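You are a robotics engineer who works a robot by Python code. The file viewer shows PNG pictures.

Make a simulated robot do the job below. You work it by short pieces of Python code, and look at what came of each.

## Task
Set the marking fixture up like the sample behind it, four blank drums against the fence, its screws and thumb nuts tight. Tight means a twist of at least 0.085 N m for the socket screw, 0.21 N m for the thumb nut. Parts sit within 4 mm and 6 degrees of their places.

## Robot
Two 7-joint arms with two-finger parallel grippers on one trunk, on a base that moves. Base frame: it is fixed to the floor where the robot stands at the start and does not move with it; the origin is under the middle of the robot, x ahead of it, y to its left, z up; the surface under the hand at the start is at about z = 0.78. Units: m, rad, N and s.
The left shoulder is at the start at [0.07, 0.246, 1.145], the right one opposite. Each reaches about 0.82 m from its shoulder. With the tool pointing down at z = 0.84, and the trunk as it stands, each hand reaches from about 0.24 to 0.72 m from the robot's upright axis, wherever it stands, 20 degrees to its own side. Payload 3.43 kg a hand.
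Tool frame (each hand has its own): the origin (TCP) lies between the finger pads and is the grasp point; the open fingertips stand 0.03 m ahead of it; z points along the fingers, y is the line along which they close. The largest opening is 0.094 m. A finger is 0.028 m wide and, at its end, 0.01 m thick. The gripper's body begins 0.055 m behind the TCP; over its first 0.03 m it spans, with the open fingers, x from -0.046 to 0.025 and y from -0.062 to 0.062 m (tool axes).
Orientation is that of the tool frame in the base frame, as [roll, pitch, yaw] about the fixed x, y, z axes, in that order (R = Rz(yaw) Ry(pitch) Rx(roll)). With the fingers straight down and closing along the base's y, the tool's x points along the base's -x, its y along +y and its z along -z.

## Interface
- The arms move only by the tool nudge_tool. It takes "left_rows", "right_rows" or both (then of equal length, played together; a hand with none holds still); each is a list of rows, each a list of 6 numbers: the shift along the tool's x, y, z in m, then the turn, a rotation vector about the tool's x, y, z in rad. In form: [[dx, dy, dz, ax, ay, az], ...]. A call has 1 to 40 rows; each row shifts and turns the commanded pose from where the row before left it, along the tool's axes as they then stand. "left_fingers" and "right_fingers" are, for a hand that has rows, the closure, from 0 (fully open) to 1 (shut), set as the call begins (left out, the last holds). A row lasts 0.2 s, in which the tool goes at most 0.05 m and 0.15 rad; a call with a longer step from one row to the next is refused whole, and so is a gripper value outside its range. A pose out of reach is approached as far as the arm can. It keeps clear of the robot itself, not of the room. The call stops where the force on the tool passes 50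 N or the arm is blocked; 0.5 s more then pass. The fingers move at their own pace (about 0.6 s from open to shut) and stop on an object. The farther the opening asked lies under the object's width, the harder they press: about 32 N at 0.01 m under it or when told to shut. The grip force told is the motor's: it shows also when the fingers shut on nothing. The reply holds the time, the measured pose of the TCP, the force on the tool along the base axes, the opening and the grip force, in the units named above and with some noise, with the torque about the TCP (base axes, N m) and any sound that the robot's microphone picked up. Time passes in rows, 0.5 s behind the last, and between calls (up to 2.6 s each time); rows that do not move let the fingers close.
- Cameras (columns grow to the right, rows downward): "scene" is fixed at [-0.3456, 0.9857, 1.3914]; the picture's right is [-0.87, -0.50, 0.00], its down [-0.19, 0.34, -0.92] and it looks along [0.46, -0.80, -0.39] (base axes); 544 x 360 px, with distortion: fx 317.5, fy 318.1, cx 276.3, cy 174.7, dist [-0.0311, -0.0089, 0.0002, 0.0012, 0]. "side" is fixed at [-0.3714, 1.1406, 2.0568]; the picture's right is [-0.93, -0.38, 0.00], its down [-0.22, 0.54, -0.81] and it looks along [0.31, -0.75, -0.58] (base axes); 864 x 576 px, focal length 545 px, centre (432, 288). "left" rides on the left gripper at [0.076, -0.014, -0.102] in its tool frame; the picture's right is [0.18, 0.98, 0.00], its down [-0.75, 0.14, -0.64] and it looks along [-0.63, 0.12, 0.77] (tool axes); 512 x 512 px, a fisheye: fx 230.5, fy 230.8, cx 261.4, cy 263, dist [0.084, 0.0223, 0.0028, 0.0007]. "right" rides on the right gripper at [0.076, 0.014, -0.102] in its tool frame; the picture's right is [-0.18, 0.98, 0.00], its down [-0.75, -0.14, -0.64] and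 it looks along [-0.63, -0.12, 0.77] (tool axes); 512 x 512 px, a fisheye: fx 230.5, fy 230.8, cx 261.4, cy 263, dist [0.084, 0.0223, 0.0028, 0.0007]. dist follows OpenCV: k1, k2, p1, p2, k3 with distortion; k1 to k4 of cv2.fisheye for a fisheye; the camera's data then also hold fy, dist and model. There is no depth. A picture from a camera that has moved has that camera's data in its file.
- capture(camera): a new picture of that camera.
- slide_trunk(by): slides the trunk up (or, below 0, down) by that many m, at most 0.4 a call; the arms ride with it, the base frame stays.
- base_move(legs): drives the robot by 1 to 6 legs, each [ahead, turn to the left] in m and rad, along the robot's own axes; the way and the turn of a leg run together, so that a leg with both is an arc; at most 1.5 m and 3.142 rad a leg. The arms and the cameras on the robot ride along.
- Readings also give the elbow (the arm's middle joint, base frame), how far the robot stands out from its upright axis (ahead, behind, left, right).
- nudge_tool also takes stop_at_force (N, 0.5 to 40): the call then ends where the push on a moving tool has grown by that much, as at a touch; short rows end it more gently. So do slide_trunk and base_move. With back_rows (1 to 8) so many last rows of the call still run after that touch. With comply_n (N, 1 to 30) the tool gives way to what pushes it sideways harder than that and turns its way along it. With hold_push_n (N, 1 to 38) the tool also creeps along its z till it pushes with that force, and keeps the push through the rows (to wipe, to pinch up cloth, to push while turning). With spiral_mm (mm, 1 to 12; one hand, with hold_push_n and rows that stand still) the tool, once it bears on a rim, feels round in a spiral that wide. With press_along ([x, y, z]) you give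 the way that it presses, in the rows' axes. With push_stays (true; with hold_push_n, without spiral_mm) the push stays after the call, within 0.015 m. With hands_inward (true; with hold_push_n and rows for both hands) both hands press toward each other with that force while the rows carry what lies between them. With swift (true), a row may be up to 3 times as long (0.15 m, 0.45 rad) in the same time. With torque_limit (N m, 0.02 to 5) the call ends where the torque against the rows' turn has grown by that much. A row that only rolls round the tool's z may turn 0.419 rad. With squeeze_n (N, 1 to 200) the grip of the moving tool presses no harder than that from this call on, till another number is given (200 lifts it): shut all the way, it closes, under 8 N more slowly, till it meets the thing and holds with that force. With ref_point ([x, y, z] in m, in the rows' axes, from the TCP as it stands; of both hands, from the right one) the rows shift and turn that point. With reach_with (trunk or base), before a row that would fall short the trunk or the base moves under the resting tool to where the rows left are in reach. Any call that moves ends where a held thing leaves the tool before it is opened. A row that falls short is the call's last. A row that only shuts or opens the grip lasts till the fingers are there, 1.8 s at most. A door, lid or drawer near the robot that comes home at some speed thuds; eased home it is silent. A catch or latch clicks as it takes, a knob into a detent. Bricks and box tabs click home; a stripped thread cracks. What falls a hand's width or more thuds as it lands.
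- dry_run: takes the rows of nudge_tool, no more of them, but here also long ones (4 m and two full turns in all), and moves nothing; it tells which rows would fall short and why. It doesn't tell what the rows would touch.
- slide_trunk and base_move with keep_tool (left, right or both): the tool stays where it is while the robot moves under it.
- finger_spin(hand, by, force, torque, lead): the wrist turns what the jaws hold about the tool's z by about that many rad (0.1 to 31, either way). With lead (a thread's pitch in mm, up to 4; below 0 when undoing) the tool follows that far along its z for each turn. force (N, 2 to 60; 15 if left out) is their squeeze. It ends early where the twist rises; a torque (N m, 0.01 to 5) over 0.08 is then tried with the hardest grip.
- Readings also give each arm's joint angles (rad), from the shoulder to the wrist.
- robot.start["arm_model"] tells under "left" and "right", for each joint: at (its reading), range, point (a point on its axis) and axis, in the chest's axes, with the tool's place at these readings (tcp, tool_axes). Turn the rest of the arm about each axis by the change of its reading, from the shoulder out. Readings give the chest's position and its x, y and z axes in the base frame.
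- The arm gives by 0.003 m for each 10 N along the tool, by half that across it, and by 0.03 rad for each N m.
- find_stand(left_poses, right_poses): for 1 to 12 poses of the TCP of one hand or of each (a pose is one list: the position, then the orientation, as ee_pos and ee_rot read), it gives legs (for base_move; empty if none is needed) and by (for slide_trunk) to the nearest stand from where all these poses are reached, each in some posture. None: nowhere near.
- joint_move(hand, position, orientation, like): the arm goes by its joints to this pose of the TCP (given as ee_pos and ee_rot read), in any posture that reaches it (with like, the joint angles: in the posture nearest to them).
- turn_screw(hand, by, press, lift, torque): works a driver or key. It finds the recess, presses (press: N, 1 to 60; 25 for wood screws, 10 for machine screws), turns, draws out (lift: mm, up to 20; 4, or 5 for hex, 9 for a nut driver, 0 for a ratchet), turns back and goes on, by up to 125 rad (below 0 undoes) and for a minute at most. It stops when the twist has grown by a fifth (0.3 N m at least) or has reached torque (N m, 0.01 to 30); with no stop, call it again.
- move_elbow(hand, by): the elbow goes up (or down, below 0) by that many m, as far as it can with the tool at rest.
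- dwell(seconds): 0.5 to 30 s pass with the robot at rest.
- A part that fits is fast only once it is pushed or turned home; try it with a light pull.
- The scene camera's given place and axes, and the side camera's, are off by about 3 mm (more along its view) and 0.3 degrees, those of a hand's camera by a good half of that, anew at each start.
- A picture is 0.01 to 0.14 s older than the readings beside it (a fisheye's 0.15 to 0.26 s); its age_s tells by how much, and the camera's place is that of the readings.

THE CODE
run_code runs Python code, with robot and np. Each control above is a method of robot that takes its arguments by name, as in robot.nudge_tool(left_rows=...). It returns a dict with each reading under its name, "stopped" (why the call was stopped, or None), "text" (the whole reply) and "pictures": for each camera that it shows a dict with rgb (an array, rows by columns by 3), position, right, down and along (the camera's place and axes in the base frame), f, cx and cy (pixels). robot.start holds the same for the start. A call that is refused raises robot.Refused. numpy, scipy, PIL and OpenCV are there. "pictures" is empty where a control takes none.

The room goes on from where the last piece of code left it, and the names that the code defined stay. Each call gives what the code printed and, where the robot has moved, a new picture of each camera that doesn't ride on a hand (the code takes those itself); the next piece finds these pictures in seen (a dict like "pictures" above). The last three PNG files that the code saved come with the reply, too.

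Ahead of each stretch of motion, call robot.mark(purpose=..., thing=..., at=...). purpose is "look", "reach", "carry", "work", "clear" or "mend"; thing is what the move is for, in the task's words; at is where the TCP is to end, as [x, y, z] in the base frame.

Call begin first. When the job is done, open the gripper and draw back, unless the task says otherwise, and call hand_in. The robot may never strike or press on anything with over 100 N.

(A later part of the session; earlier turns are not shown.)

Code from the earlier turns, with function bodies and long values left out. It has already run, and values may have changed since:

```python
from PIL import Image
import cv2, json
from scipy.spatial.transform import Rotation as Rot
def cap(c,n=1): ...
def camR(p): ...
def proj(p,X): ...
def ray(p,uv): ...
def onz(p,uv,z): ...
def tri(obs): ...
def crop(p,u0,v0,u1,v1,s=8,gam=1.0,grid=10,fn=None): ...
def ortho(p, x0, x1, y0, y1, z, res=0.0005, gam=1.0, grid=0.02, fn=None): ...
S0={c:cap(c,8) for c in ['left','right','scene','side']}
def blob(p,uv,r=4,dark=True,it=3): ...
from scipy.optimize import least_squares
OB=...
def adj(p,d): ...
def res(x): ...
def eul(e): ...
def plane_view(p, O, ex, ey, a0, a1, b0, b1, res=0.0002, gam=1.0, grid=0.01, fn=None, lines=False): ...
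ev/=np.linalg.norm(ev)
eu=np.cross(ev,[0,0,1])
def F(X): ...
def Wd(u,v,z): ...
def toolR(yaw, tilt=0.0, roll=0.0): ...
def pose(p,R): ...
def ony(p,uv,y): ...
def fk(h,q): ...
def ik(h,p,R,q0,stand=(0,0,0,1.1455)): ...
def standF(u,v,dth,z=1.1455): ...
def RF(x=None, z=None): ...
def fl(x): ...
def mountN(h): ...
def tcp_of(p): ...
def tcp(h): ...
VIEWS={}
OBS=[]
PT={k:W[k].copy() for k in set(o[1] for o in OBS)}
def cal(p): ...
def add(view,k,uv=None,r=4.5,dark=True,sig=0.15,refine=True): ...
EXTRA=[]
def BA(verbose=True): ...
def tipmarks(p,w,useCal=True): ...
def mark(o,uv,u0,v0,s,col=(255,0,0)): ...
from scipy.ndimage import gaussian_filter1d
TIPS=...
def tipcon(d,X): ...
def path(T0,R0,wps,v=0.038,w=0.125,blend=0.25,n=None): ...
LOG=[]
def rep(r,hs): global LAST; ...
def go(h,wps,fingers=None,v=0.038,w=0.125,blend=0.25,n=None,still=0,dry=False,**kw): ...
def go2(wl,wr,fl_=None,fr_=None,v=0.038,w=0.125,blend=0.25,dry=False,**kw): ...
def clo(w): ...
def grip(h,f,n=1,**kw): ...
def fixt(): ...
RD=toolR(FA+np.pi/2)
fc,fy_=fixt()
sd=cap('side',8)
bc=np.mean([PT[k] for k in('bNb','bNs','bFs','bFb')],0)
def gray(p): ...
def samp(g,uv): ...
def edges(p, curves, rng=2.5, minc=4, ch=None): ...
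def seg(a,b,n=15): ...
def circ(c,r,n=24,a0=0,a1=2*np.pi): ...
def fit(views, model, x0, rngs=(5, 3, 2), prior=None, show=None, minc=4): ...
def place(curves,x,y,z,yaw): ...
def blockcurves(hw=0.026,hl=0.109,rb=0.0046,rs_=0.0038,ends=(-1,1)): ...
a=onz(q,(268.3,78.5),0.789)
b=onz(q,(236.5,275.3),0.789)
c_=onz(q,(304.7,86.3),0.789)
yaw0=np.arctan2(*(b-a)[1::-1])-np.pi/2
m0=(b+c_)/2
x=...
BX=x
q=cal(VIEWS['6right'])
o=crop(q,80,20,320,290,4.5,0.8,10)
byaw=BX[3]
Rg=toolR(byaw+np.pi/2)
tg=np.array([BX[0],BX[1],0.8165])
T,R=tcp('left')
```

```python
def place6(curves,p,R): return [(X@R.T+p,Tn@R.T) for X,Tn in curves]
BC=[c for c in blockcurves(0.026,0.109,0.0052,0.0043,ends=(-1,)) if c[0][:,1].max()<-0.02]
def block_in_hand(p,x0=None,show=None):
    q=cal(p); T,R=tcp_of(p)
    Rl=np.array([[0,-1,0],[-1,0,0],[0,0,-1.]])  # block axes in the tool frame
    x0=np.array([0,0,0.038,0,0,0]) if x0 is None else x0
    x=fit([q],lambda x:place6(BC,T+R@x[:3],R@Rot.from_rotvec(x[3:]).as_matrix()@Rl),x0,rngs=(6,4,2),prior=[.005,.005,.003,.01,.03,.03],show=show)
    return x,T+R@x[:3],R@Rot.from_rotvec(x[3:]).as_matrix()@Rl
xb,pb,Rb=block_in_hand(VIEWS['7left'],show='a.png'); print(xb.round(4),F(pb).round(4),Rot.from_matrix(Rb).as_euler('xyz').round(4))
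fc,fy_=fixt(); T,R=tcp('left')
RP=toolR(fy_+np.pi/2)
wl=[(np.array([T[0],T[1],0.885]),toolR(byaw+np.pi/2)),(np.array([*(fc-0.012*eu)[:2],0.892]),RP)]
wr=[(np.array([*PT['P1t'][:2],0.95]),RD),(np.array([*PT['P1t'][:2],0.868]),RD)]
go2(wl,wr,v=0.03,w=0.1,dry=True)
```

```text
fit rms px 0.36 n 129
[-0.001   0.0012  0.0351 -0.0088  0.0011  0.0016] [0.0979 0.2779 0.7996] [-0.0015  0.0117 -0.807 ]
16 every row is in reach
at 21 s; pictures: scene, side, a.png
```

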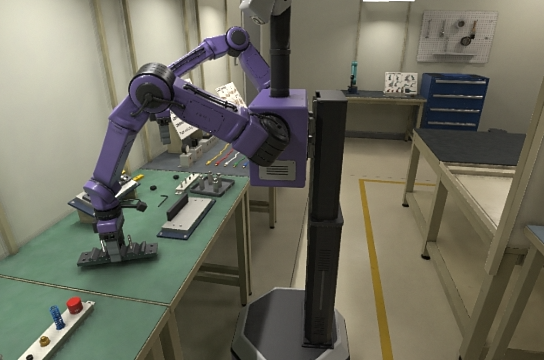

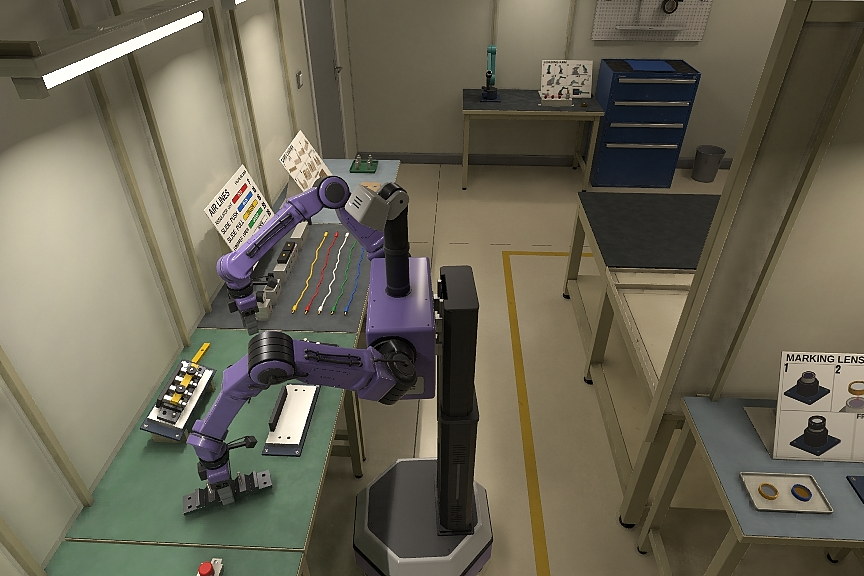

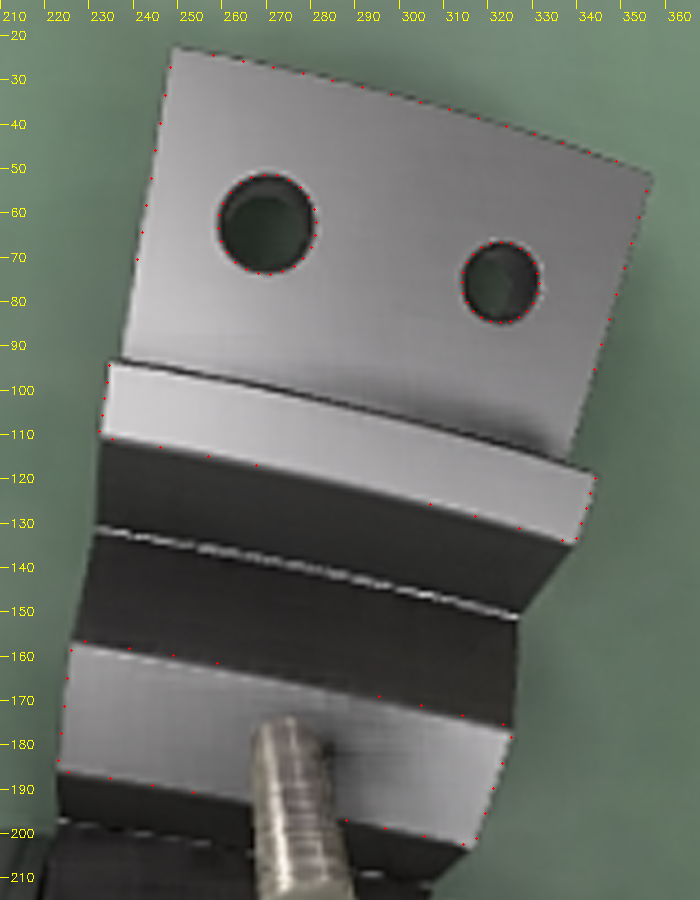

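```python
def go2(wl,wr,fl_=None,fr_=None,v=0.038,w=0.125,blend=0.25,dry=False,still=0,**kw):
    A=tcp('left');B=tcp('right'); n=max(len(path(*A,wl,v,w,blend)),len(path(*B,wr,v,w,blend))); z=[[0.]*6]*still
    a={'left_rows':path(*A,wl,v,w,blend,n)+z,'right_rows':path(*B,wr,v,w,blend,n)+z}
    if dry: print(n,robot.dry_run(**a)['text']); return
    if fl_ is not None: a['left_fingers']=float(fl_)
    if fr_ is not None: a['right_fingers']=float(fr_)
    r=rep(robot.nudge_tool(**a,**kw),['left','right']); print(' aims',F(wl[-1][0]).round(4),F(wr[-1][0]).round(4)); return r
wl=[(np.array([T[0],T[1],0.887]),toolR(byaw+np.pi/2)),(np.array([*(fc-0.006*eu+0.042*ev)[:2],0.885]),RP)]
go2(wl,wr,v=0.03,w=0.1,still=2)
VIEWS['8left']=cap('left',8);VIEWS['8right']=cap('right',8)
crop(VIEWS['8left'],60,0,460,330,3,0.8,20,'a.png');crop(VIEWS['8right'],20,0,500,330,2.5,0.8,20,'b.png')
```

```text
t=26.0 stopped=None
 left F=[-0.0055  0.044   0.8861] z=[-0.002 -0.003 -1.   ] x=[-0.004 -1.     0.003] f=[  0.1   0.3 -15.2] tq=[0.0, 0.0, -0.02] w=0.0518 grip=31.0 q=[2.536, -0.136, 0.471, 2.112, -0.227, -0.525, 2.391]
 right F=[ 0.1294 -0.2138  0.8697] z=[ 0.    -0.003 -1.   ] x=[ 0.006 -1.     0.003] f=[-0.6  0.5 -0.2] tq=[0.01, 0.02, 0.02] w=0.0333 grip=0.0 q=[2.204, 0.44, 0.497, 1.808, -0.764, -0.932, -0.415]
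  >> left joints allow a turn about the tool's z of: [6.283, -0.698]
  >> right joints allow a turn about the tool's z of: [3.84, -2.967]
 aims [-0.0065  0.0429  0.885 ] [ 0.1296 -0.2117  0.868 ]
at 26 s; pictures: scene, side, a.png, b.png
```

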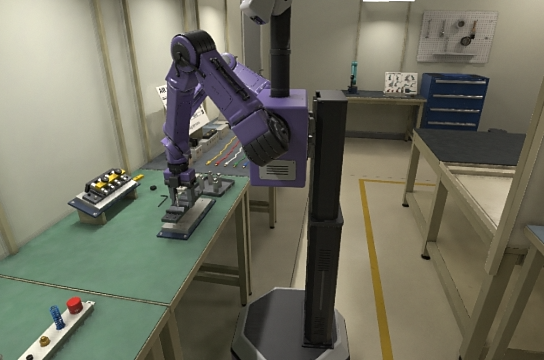

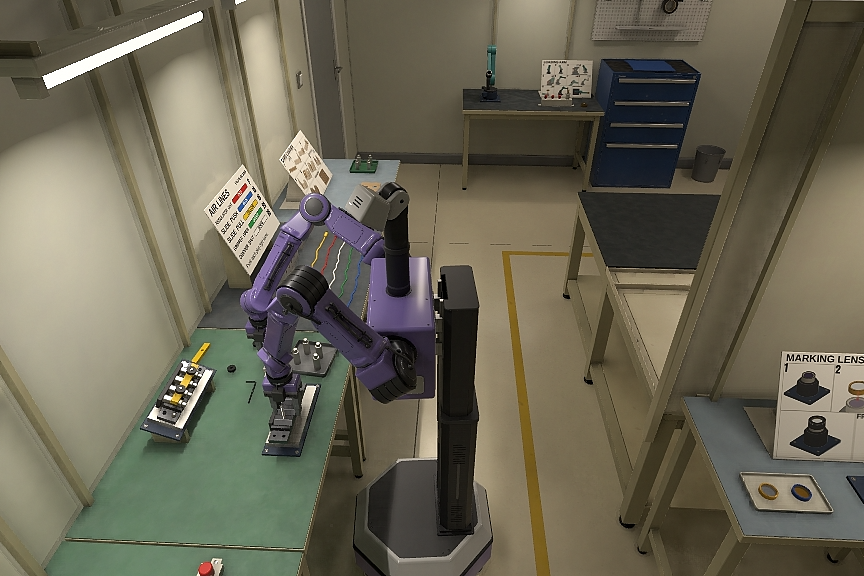

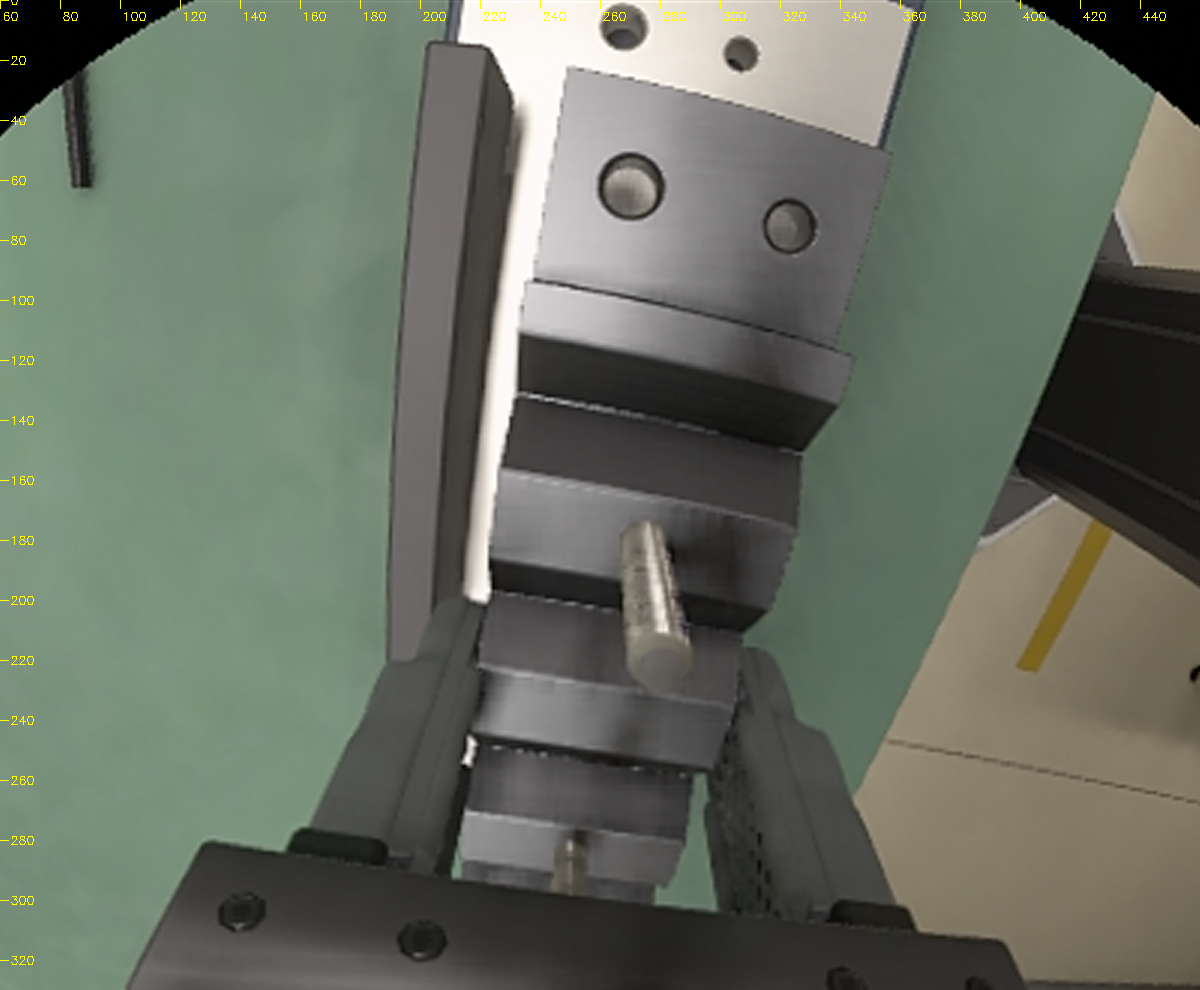

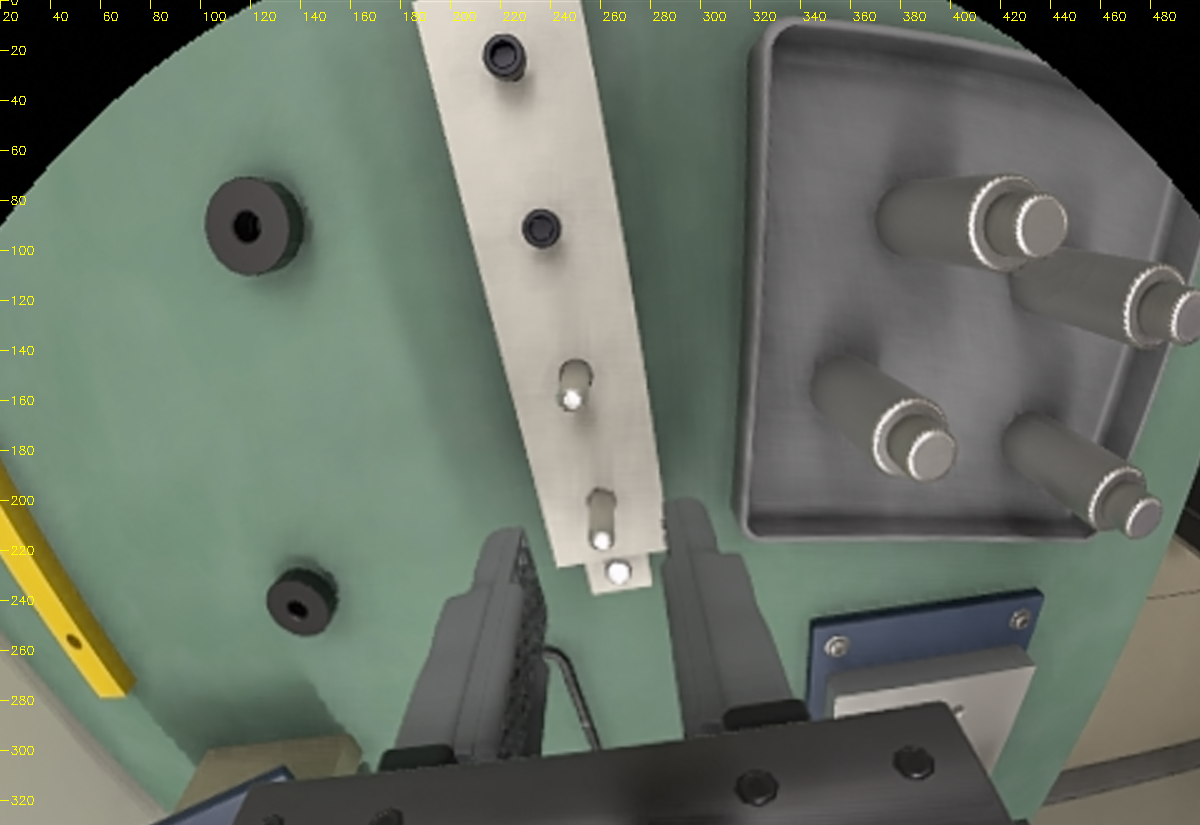

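```python
def circfit(p,c0,r0,rngs=(4,2),arc=(0,2*np.pi),show=None,minc=4):
    x=fit([p],lambda x:[circ((x[0],x[1],c0[2]),x[2],32,*arc)],[c0[0],c0[1],r0],rngs=rngs,show=show,minc=minc)
    return np.array([x[0],x[1],c0[2]]),x[2]
def addc(view,k,r0,uv=None,sig=0.2,z=None,**kw):
    q=cal(VIEWS[view]); c0=PT[k].copy() if k in PT else None
    if z is None: z=c0[2]
    if uv is not None: c0=onz(q,uv,z)
    c,r=circfit(q,c0,r0,**kw); PT.setdefault(k,c); print('  r',round(r,5),'F',F(c).round(4),end=' '); add(view,k,proj(q,c),refine=False,sig=sig)
addc('8left','fr',0.0052,(268,8.5)); addc('8left','nr',0.004,(307,17.7))
addc('8right','S1',0.005,(236.3,91.3),rngs=(2,1.5)); addc('8right','S2',0.005,(221.3,21.7),rngs=(2,1.5),sig=0.4)
addc('8right','N1',0.013,(119,90.3),rngs=(2,1.5)); addc('8right','N2',0.013,(138.7,242.5),rngs=(2,1.5),z=0.791,sig=0.4)
for k,uv in dict(D4=(436.7,90.3),D3=(392.6,181.6),D1=(477,206.7)).items(): addc('8right',k,0.006,uv,rngs=(2,1.5),sig=0.4)
add('8right','P1t',(260.8,215.7),refine=False,sig=0.4); add('8right','P2t',(248.8,159.3),refine=False,sig=0.4); add('8right','rk',(267.3,228.6),refine=False,sig=0.4)
PT['Bh2']=np.array([0.87,0.2,0.788]); add('8right','Bh2',(49.3,256.3),refine=False,sig=0.4); add('6right','Bh2',(164.9,254.4),refine=False,sig=0.35); add('1right','Bh2',(205.6,263.6),refine=False,sig=0.5)
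add('8left','Kl',(87.2,62),refine=False,sig=0.6)
BA(['N1','N2','S1','S2','P1t','P2t','Bh','Bh2','Kl','D1','D3','D4','nr','fr','nl','fl','rk'])
fc,fy_=fixt(); print(F(fc),np.degrees(fy_))
q=cal(VIEWS['8left'])
def platecurves(f0,fh,ft,pw):
    return [circ((0.013,-0.093,0),0.0052),circ((-0.013,-0.093,0),0.004),seg((f0,-0.07,0),(f0,0.05,0)),seg((f0,-0.07,fh),(f0,0.05,fh)),seg((f0+ft,-0.07,fh),(f0+ft,0.05,fh)),seg((-pw,-0.105,0),(-pw,-0.075,0))]
x=fit([q],lambda x:place(platecurves(*x[4:]),*x[:4]),[fc[0],fc[1],fc[2],fy_,0.035,0.036,0.01,0.048],prior=[.003,.003,.001,.01,.003,.005,.003,.003],show='a.png'); print(F(x[:3]).round(4),np.degrees(x[3]),x[4:].round(4))
xb,pb,Rb=block_in_hand(VIEWS['8left'],xb); print(xb.round(4),F(pb).round(4),np.degrees(Rot.from_matrix(Rb).as_euler('xyz')).round(2))
crop(VIEWS['8right'],190,0,300,245,4.5,0.7,10,'b.png')
```

```text
fit rms px 0.15 n 32
  r 0.00513 F [ 0.0133 -0.0902  0.803 ] 8left fr [267.86   8.83] shift [0. 0.] d 0
fit rms px 0.13 n 32
  r 0.00384 F [-0.0128 -0.0902  0.8031] 8left nr [306.94  17.93] shift [0. 0.] d 0
fit rms px 0.14 n 32
  r 0.0051 F [ 0.1305 -0.2942  0.801 ] 8right S1 [236.45  91.32] shift [0. 0.] d 0
fit rms px 0.22 n 32
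  r 0.00507 F [ 0.1305 -0.3371  0.8023] 8right S2 [221.26  22.02] shift [0. 0.] d 0
fit rms px 0.2 n 32
  r 0.01391 F [ 0.2151 -0.3198  0.7911] 8right N1 [118.09  90.67] shift [0. 0.] d 0
fit rms px 0.19 n 32
  r 0.01397 F [ 0.2601 -0.1888  0.791 ] 8right N2 [138.76 243.57] shift [0. 0.] d 0
fit rms px 0.25 n 32
  r 0.0063 F [ 0.0237 -0.2846  0.8461] 8right D4 [436.63  90.54] shift [0. 0.] d 0
fit rms px 0.26 n 32
  r 0.00617 F [ 0.0455 -0.2337  0.8451] 8right D3 [392.38 182.05] shift [0. 0.] d 0
fit rms px 0.21 n 32
  r 0.00663 F [-0.0283 -0.2098  0.8461] 8right D1 [477.74 207.71] shift [0. 0.] d 0
8right P1t [260.8 215.7] shift [0. 0.] d 0
8right P2t [248.8 159.3] shift [0. 0.] d 0
8right rk [267.3 228.6] shift [0. 0.] d 0
8right Bh2 [ 49.3 256.3] shift [0. 0.] d 0
6right Bh2 [164.9 254.4] shift [0. 0.] d 0
1right Bh2 [205.6 263.6] shift [0. 0.] d 0
8left Kl [87.2 62. ] shift [0. 0.] d 0
left cal mm/mrad [ 1.57  0.39 -1.6  -3.58 -3.03 -0.22] sd [0.29 0.41 0.46 0.9  0.73 0.55]
right cal mm/mrad [ 1.05 -0.4   1.8   2.38 -0.59  0.88] sd [0.39 0.43 0.54 1.06 1.02 0.58]
Bh [ 0.3908 -0.2751  0.7883] [('0right', [-0.0, -0.0]), ('0side', [0.1, 0.1]), ('6right', [-0.0, 0.0])]
Bh2 [ 0.3946 -0.1986  0.7921] [('8right', [0.4, -0.0]), ('6right', [-0.1, 0.2]), ('1right', [-0.4, 0.5])]
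D1 [-0.0273 -0.2105  0.8472] [('0right', [0.4, -0.1]), ('0left', [0.4, 0.5]), ('0side', [-0.1, -0.0]), ('1right', [-0.5, -0.5]), ('8right', [-0.1, -0.1])]
D3 [ 0.0461 -0.2342  0.8464] [('0right', [0.4, -0.3]), ('0left', [-0.1, -0.0]), ('0side', [-0.2, -0.2]), ('1right', [-0.3, -0.2]), ('6right', [-0.1, -0.2]), ('8right', [-0.3, 0.1])]
D4 [ 0.0245 -0.2845  0.8474] [('0right', [0.2, -0.3]), ('0left', [0.1, 0.2]), ('0side', [-0.3, -0.4]), ('1right', [-0.4, -0.0]), ('6right', [0.1, -0.1]), ('8right', [-0.1, 0.0])]
Kl [ 0.1552 -0.05    0.7819] [('0right', [0.7, -0.2]), ('0side', [-0.1, -0.4]), ('1right', [-0.0, -0.1]), ('6right', [-0.2, 0.4]), ('8left', [0.6, -0.1])]
N1 [ 0.2129 -0.3188  0.794 ] [('0right', [0.4, 0.5]), ('0left', [-0.1, 1.0]), ('1right', [0.0, 0.7]), ('6right', [-0.1, 0.8]), ('8right', [0.1, -0.0])]
N2 [ 0.2563 -0.1902  0.7942] [('6right', [-0.2, 0.1]), ('1right', [0.0, 0.4]), ('8right', [0.5, -0.0])]
P1t [ 0.1293 -0.2101  0.821 ] [('0right', [0.4, 0.2]), ('0left', [-0.2, 0.6]), ('1right', [-0.1, -0.1]), ('6right', [0.2, 0.2]), ('8right', [0.1, -0.2])]
P2t [ 0.1296 -0.2517  0.8202] [('0right', [0.2, -0.3]), ('0left', [-0.3, 0.8]), ('1right', [-0.1, 0.1]), ('6right', [0.2, 0.2]), ('8right', [0.1, -0.2])]
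S1 [ 0.13   -0.2939  0.8022] [('0right', [0.3, -0.4]), ('0left', [0.2, 0.3]), ('0side', [0.2, -0.2]), ('1right', [-0.0, 0.2]), ('6right', [0.1, 0.2]), ('8right', [0.0, -0.0])]
S2 [ 0.1302 -0.3368  0.8018] [('0right', [-0.3, -0.2]), ('0left', [0.3, 0.2]), ('0side', [0.3, -0.0]), ('1right', [-0.1, 0.3]), ('6right', [-0.0, -0.0]), ('8right', [0.0, 0.1])]
fl [0.0126 0.0944 0.8023] [('0left', [0.1, 0.2]), ('0right', [-0.1, -0.7]), ('0side', [0.0, -0.1]), ('1right', [0.1, -0.1]), ('1left', [-0.1, -0.1]), ('6right', [-0.2, 0.2])]
fr [ 0.0129 -0.0913  0.8027] [('0left', [0.3, 0.0]), ('0right', [0.0, -0.5]), ('0side', [-0.1, 0.1]), ('1right', [-0.0, -0.1]), ('1left', [-0.1, -0.0]), ('6right', [-0.1, 0.3]), ('8left', [0.0, -0.1])]
nl [-0.0134  0.0944  0.8024] [('0left', [-0.0, 0.2]), ('0right', [-0.1, -0.7]), ('0side', [-0.0, -0.1]), ('1right', [0.2, -0.0]), ('1left', [-0.0, -0.1]), ('6right', [-0.2, 0.2])]
nr [-0.0132 -0.0914  0.8027] [('0left', [0.4, 0.1]), ('0right', [0.0, -0.7]), ('0side', [0.2, -0.0]), ('1right', [0.0, -0.4]), ('1left', [-0.0, -0.1]), ('6right', [-0.1, 0.2]), ('8left', [0.0, -0.1])]
rk [ 0.1291 -0.1759  0.7838] [('0left', [0.0, 0.7]), ('0right', [0.4, -0.0]), ('0side', [0.1, -0.1]), ('1right', [0.1, 0.2]), ('6right', [-0.0, 0.2]), ('8right', [0.5, -0.3])]
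[-2.84079802e-04  1.52427754e-03  8.02522184e-01] 19.25883804775758
fit rms px 0.2 n 113
[-0.      0.0017  0.8026] 19.107741585704968 [0.0316 0.0546 0.0096 0.0484]
fit rms px 0.29 n 129
[ 0.0004  0.0014  0.035  -0.005   0.0068  0.0015] [-0.007   0.0435  0.8511] [-0.55  0.42 18.86]
at 26 s; pictures: a.png, b.png
```

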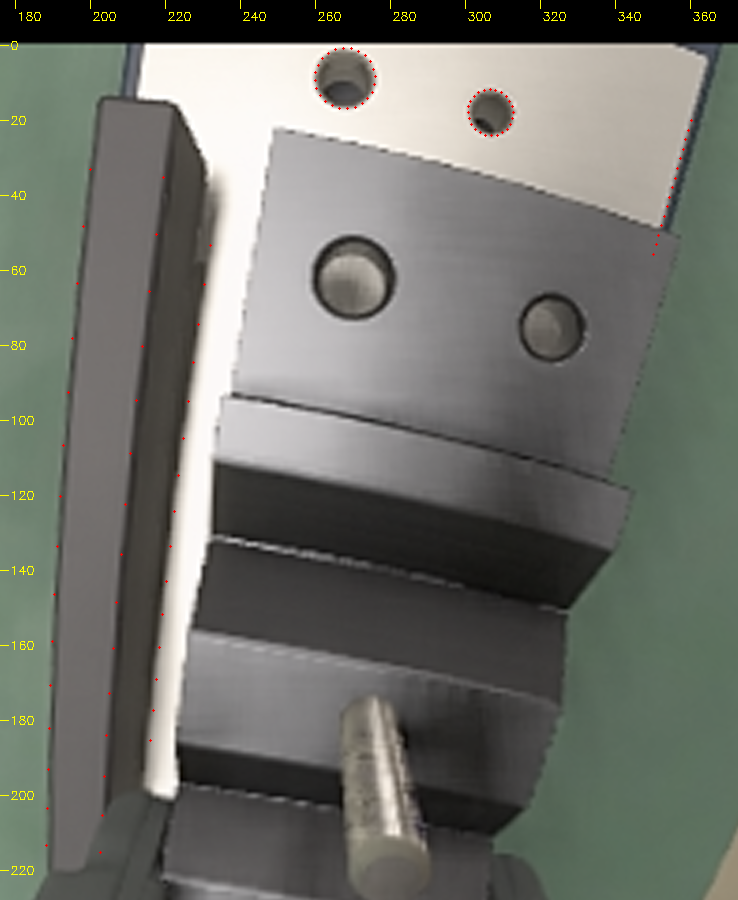

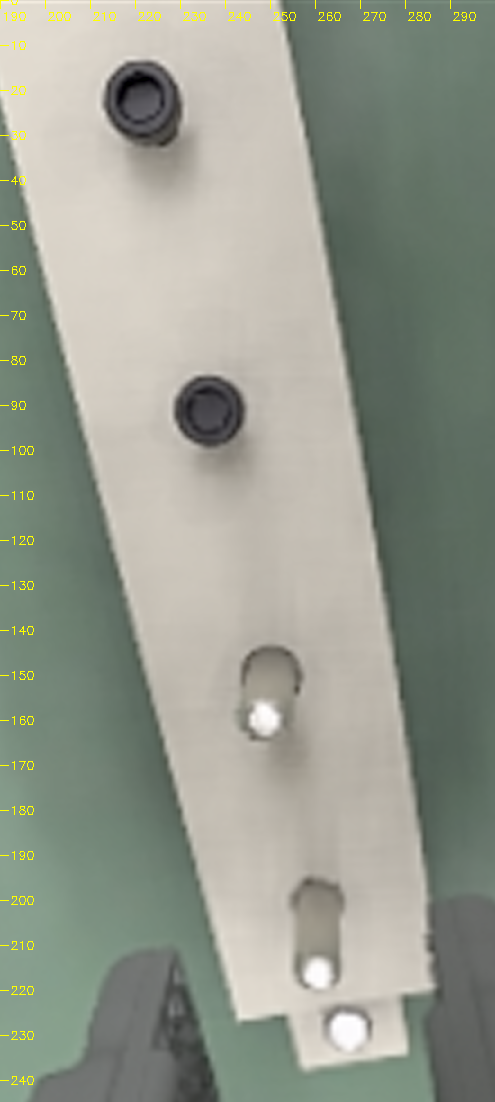

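```python
p=VIEWS['8left']; q=cal(p); T,R=tcp_of(p)
a=plane_view(q,T+R[:,0]*0.0136,R[:,1],R[:,2],-0.05,0.05,-0.02,0.04,0.0001,0.6,lines=True,grid=0.005)
p=VIEWS['5left']; q=cal(p); T,R=tcp_of(p)
b=plane_view(q,T+R[:,0]*0.0136,R[:,1],R[:,2],-0.05,0.05,-0.02,0.04,0.0001,0.6,lines=True,grid=0.005)
Image.fromarray(np.vstack([a,b])).save('a.png')
for h,T,R,pp,rr in LOG: print(h,(R.T@(np.array(pp)-T)*1000).round(1),(Rot.from_matrix(R.T@eul(rr)).as_rotvec()*1000).round(1))
```

```text
left [ 0.9 -0.3  0.5] [ 0.  -1.   1.1]
left [ 1.3  0.7 -0.7] [-2.8  1.3  1. ]
left [ 1.3  0.8 -0.8] [-0.2  2.8 -1.7]
left [-1.4 -1.7  1.1] [0.  0.3 0.4]
right [-1.1 -1.4  0.8] [ 0.   0.2 -0.2]
left [-0.7  1.  -0.4] [2.5 1.8 1.7]
left [0.7 2.1 0.6] [ 0.3  1.7 -1.4]
left [2.1 0.8 0.9] [ 1.2  1.6 -0.3]
left [ 1.2  1.5 -0.6] [ 3.5 -0.3 -3.2]
left [-0.4  2.3  1.3] [ 1.7  0.2 -0. ]
right [-0.5 -0.5  0.4] [-1.7 -1.8  2.7]
at 26 s; pictures: a.png
```

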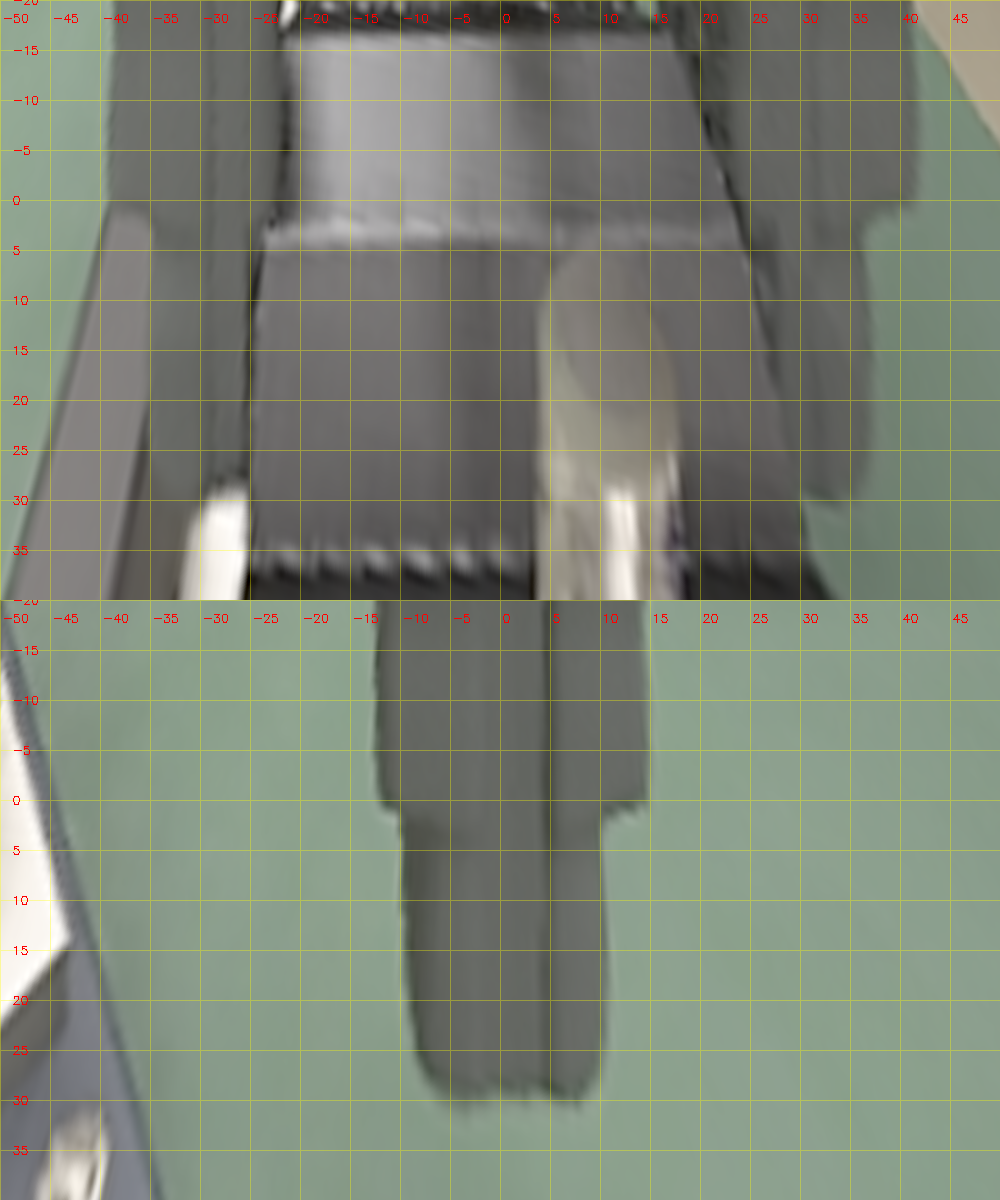

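```python
def tipcon(d,X):
    r=[]
    for h in TIPS:
        p=S0[h]; T,R=tcp_of(p); q=adj(p,d[h]); e=np.array([proj(q,T+R@np.array([sx*0.0136,sy*0.0477,0.03]))-uv for (sx,sy),uv in TIPS[h].items()])
        m=e.mean(0); r+=[m[0]/0.8,m[1]/0.8]+list((e-m).ravel()/0.8)
    return np.array(r)
EXTRA[:]=[tipcon]; BA(False); fc,fy_=fixt()
xb,pb,Rb=block_in_hand(VIEWS['8left'],xb); print(xb.round(4),F(pb).round(4),np.degrees(Rot.from_matrix(Rb).as_euler('xyz')).round(2),F(fc),np.degrees(fy_))
T,R=tcp('left')
Rg=toolR(fy_+np.pi/2)@Rot.from_euler('z',-xb[5]).as_matrix()
tg=fc-0.0085*eu-Rg@np.array([xb[0],xb[1],0]); tg[2]=0.8455
print(F(tg))
go('left',[(np.array([tg[0],tg[1],0.872]),Rg),(tg,Rg)],v=0.016,still=2)
VIEWS['9left']=cap('left',8); crop(VIEWS['9left'],160,0,420,260,4,0.8,20,'a.png')
```

```text
left cal mm/mrad [ 1.83  0.36 -1.48 -3.75 -2.51 -0.11] sd [0.3  0.42 0.46 0.9  0.72 0.54]
right cal mm/mrad [ 1.48 -0.27  1.79  1.81  0.27  1.08] sd [0.42 0.44 0.54 1.07 1.05 0.58]
fit rms px 0.29 n 129
[ 0.0004  0.0016  0.0351 -0.0039  0.0069  0.0019] [-0.0072  0.0435  0.851 ] [-0.56  0.35 18.84] [-4.07753808e-04  1.59201417e-03  8.02601934e-01] 19.235785718251737
[-0.00729964  0.00202084  0.8455    ]
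t=27.9 stopped=None
 left F=[-0.0074  0.0016  0.8452] z=[ 0.    -0.003 -1.   ] x=[ 0.002 -1.     0.003] f=[ -0.2   0.4 -17. ] tq=[0.02, 0.05, -0.01] w=0.0518 grip=31.4 q=[2.405, -0.279, 0.508, 2.007, -0.281, -0.452, 2.512]
  >> left joints allow a turn about the tool's z of: [6.283, 0.0]
at 28 s; pictures: scene, side, a.png
```

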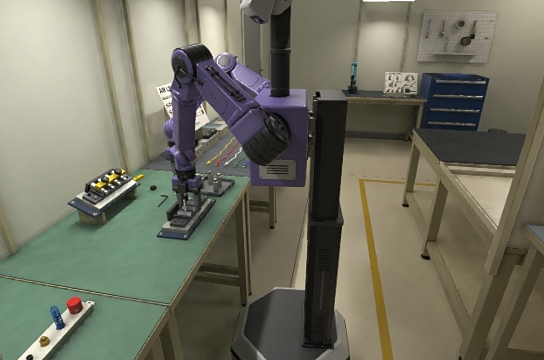

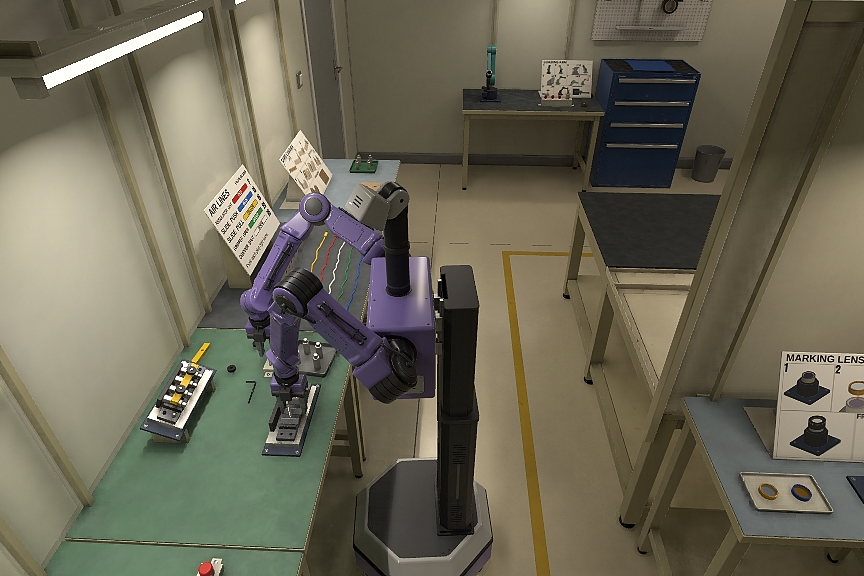

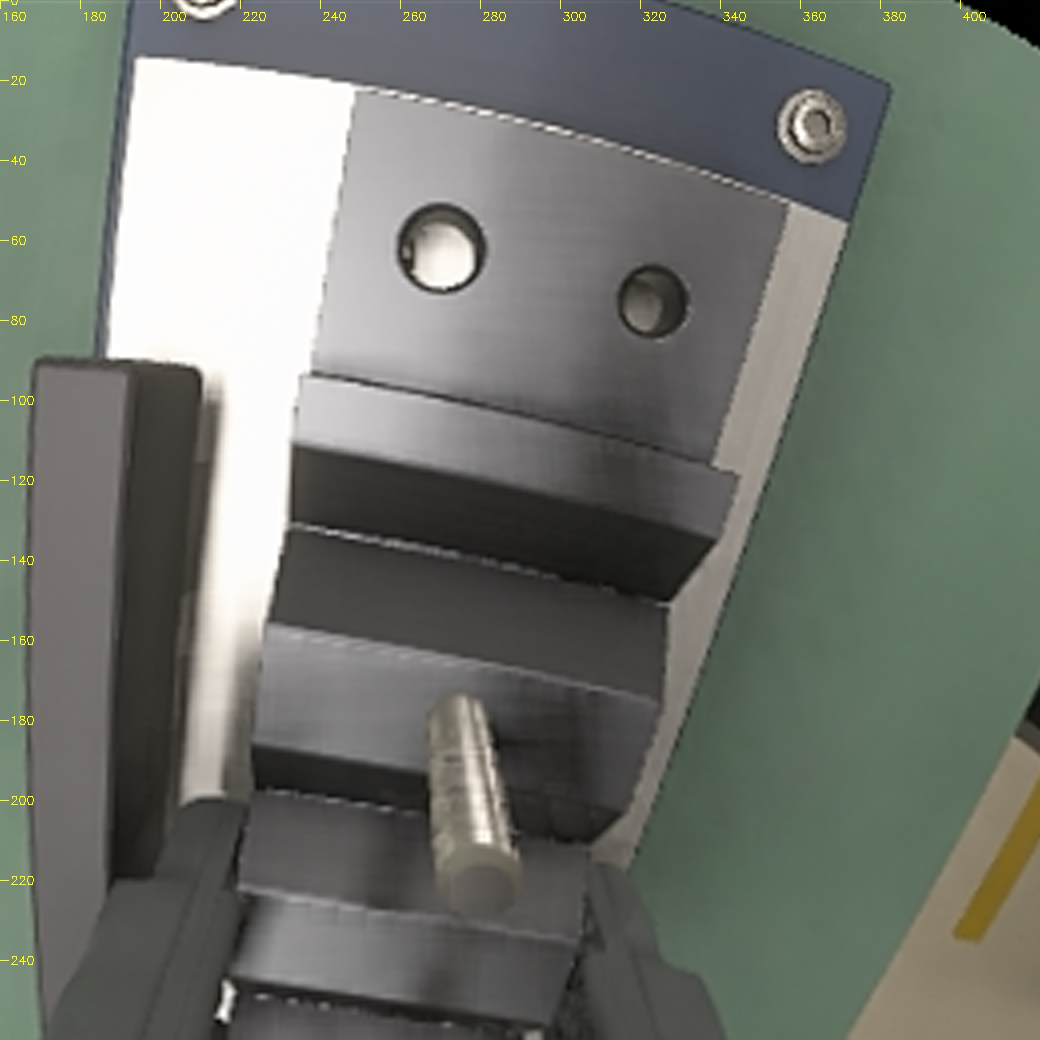

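```python
def pl_full(hw,hl):
    return [circ((0.013,-0.093,0),0.0051),circ((-0.013,-0.093,0),0.0038),circ((-0.013,0.093,0),0.0051),circ((0.013,0.093,0),0.0038),seg((-hw,-hl,0),(-hw,hl,0),30),seg((-hw,-hl,0),(hw,-hl,0)),seg((-hw,hl,0),(hw,hl,0)),seg((hw,-hl,0),(hw,-0.095,0),5)]
for v in('1right','6right','0right','0left'):
    x=fit([cal(VIEWS[v])],lambda x:place(pl_full(*x[4:]),*x[:4]),[fc[0],fc[1],fc[2],fy_,0.048,0.114],rngs=(2,1.5)); print(v,F(x[:3]).round(4),round(np.degrees(x[3]),2),x[4:].round(4))
def pl_r(hw,hl,f0,fh):
    return [seg((-hw,-hl,0),(-hw,-0.02,0),25),seg((0.022,-hl,0),(hw,-hl,0),10),seg((-hw,-hl,0),(-0.038,-hl,0),5),seg((hw,-hl,0),(hw,-0.082,0),10),seg((f0,-0.073,fh),(f0,-0.005,fh)),seg((f0+0.01,-0.073,fh),(f0+0.01,0.0,fh)),seg((f0,-0.073,0),(f0,-0.0,0))]
q=cal(VIEWS['9left'])
x=fit([q],lambda x:place(pl_r(0.048,0.114,*x[4:]),*x[:4]),[fc[0],fc[1],fc[2],fy_,0.035,0.036],rngs=(3,2),show='a.png'); print(F(x[:3]).round(4),round(np.degrees(x[3]),2),x[4:].round(4)); XP=x
xb,pb,Rb=block_in_hand(VIEWS['9left'],xb); print(xb.round(4),F(pb).round(4),np.degrees(Rot.from_matrix(Rb).as_euler('xyz')).round(2))
print('block right end',F(pb+Rb@[0,-0.093,0.01]).round(4))
```

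```text
fit rms px 0.29 n 161
1right [-4.000e-04  1.500e-03  8.013e-01] 19.27 [0.048  0.1143]
fit rms px 0.17 n 161
6right [-0.001   0.0023  0.8014] 19.23 [0.0482 0.1144]
fit rms px 0.23 n 161
0right [0.0011 0.002  0.8013] 19.17 [0.048  0.1144]
fit rms px 0.33 n 161
0left [-8.000e-04  1.500e-03  8.039e-01] 19.29 [0.0479 0.1143]
fit rms px 0.18 n 95
[-7.000e-04  1.400e-03  8.041e-01] 19.05 [0.0339 0.0412]
fit rms px 0.3 n 129
[ 0.0007  0.0018  0.0358  0.004   0.0186 -0.0001] [-9.200e-03  7.000e-04  8.094e-01] [-1.24 -0.26 19.28]
block right end [-0.0091 -0.092   0.8214]
at 28 s; pictures: a.png
```

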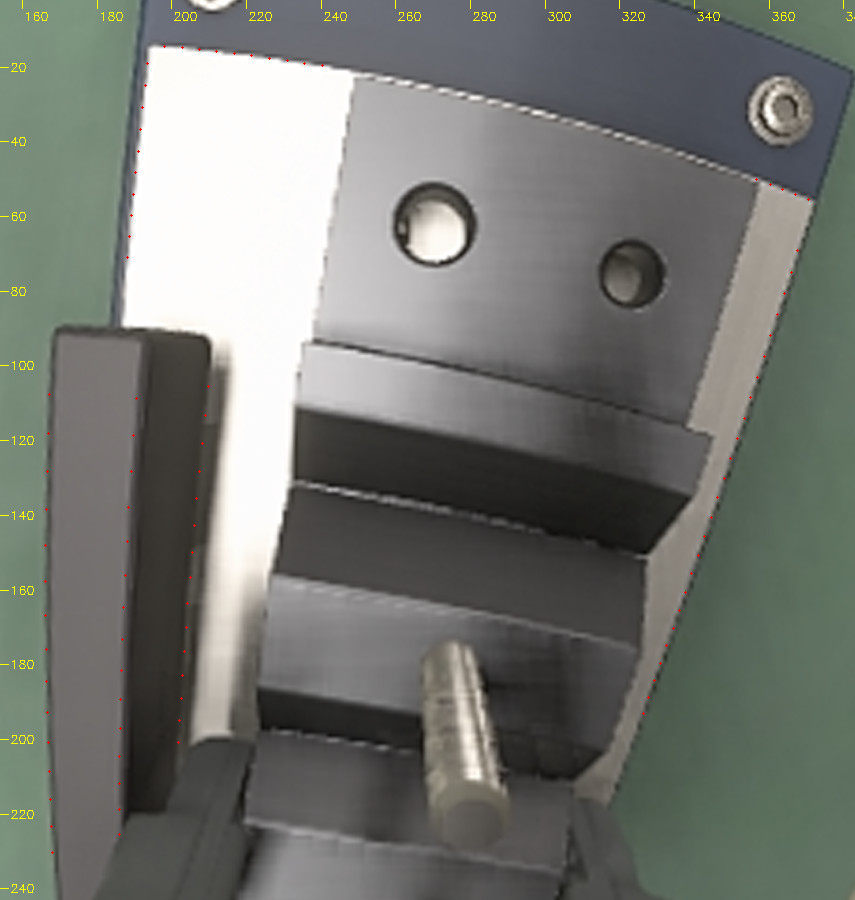

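```python
T,R=tcp('left')
go('left',[(T+0.0004*ev+[0,0,-0.0095],R)],n=7,stop_at_force=10,still=0)
```

```text
t=29.7 stopped=stopped in row 7 (left hand): the force on the tool changed by as much as was asked; the commanded pose now lies on the row's line, as far along as the tool got
 left F=[-0.0075  0.0018  0.8408] z=[-0.001  0.001 -1.   ] x=[ 0.003 -1.    -0.001] f=[ -0.6   0.5 -13.8] tq=[-0.04, -0.02, -0.02] w=0.0518 grip=31.1 q=[2.379, -0.265, 0.511, 1.997, -0.344, -0.461, 2.566]
  >> left joints allow a turn about the tool's z of: [6.283, 0.0]
  >> stopped in row 7 (left hand): the force on the tool changed by as much as was asked; the commanded pose now lies on the row's line, as far along as the tool got
at 30 s; pictures: scene, side
```

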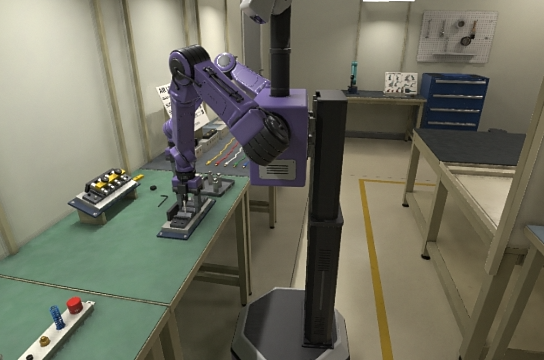

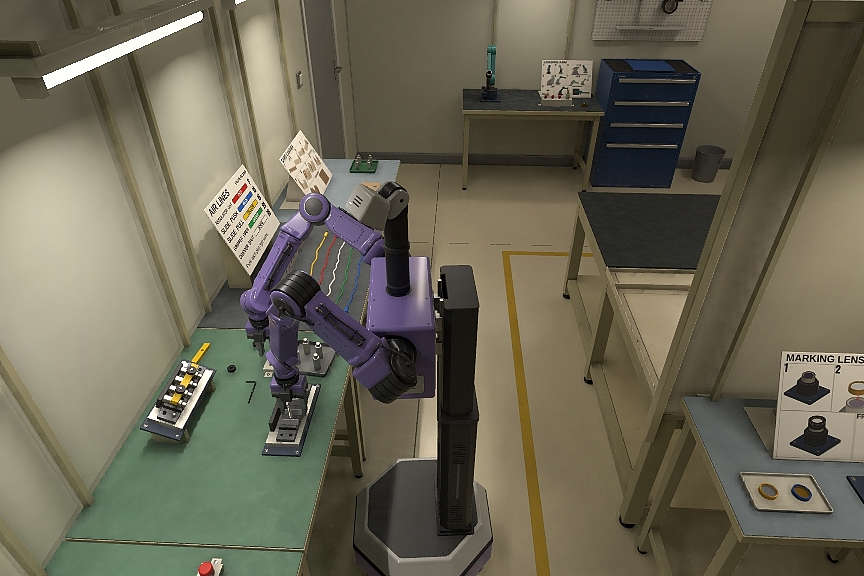

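```python
T,R=tcp('left'); Rg=toolR(fy_+np.pi/2)
robot.mark(purpose='clear',thing='V-block',at=fl([T[0],T[1],0.88]))
grip('left',clo(0.058),1)
go('left',[(np.array([T[0],T[1],0.88]),Rg)],v=0.022)
a=Wd(0.0095,0.0018,0.88)
robot.mark(purpose='reach',thing='V-block',at=fl(Wd(0.0095,0.0018,0.843)))
go('left',[(a,Rg)],fingers=0.0,n=2)
```

```text
t=30.9 stopped=None
 left F=[-9.400e-03 -1.000e-04  8.408e-01] z=[ 0.004 -0.001 -1.   ] x=[ 0.006 -1.     0.001] f=[-5.9  1.1 -0.2] tq=[0.03, -0.03, -0.06] w=0.057 grip=0.0 q=[2.384, -0.271, 0.511, 2.002, -0.34, -0.452, 2.569]
  >> left joints allow a turn about the tool's z of: [6.283, 0.0]
t=32.8 stopped=None
 left F=[-0.0052  0.0035  0.8784] z=[ 0.004 -0.001 -1.   ] x=[ 0.008 -1.     0.001] f=[ 0.2  0.  -0.1] tq=[0.0, 0.01, 0.01] w=0.0579 grip=0.0 q=[2.482, -0.195, 0.552, 2.035, -0.286, -0.555, 2.557]
  >> left joints allow a turn about the tool's z of: [6.283, -0.349]
t=33.6 stopped=None
 left F=[0.0098 0.0015 0.88  ] z=[ 0.001 -0.    -1.   ] x=[-0.002 -1.     0.   ] f=[-0.1 -0.7 -0.5] tq=[-0.04, 0.03, 0.0] w=0.0937 grip=0.0 q=[2.452, -0.19, 0.541, 1.981, -0.276, -0.595, 2.536]
  >> left joints allow a turn about the tool's z of: [6.283, -0.349]
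at 34 s; pictures: scene, side
```

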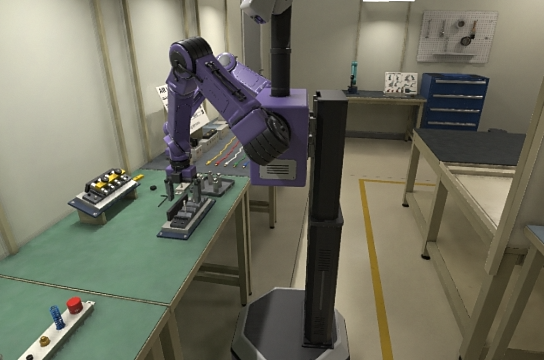

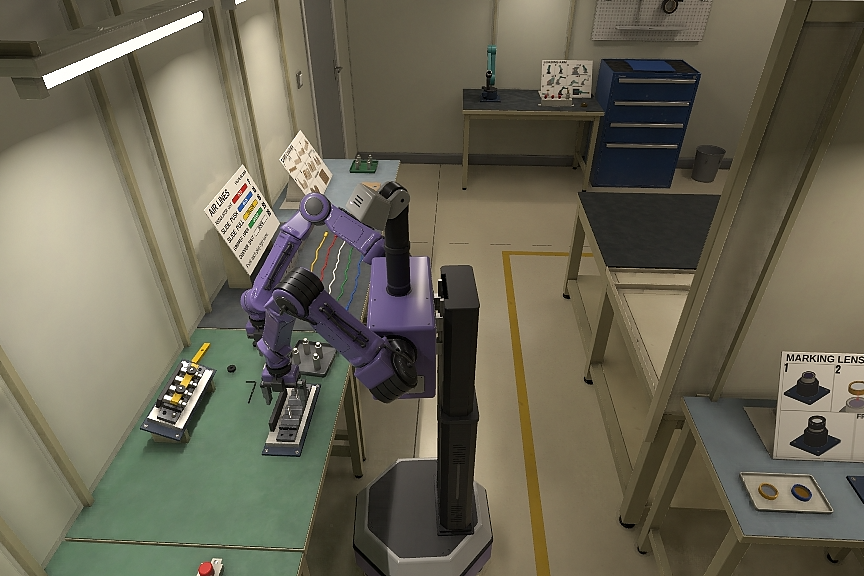

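```python
VIEWS['10left']=cap('left',8); q=cal(VIEWS['10left'])
BCall=[c for c in blockcurves(0.026,0.109,0.0052,0.0043,ends=(-1,))]
x=fit([q],lambda x:place(pl_r(0.048,0.114,0.0339,0.041),*x[:4]),[fc[0],fc[1],fc[2],fy_],rngs=(3,2)); print('plate',F(x[:3]).round(4),round(np.degrees(x[3]),2)); XP=x
b0=Wd(-0.0092,0.0014,0.803)
x=fit([q],lambda x:place(BCall,*x[:4]),[b0[0],b0[1],XP[2],fy_],rngs=(3,2),show='a.png'); print('block',F(x[:3]).round(4),round(np.degrees(x[3]),2)); XB=x
crop(q,140,0,420,300,3.5,0.8,20,'b.png')
```

```text
fit rms px 0.31 n 70
plate [-0.001  -0.0011  0.7956] 19.11
fit rms px 0.39 n 185
block [-0.0065 -0.      0.8047] 18.94
at 34 s; pictures: a.png, b.png
```

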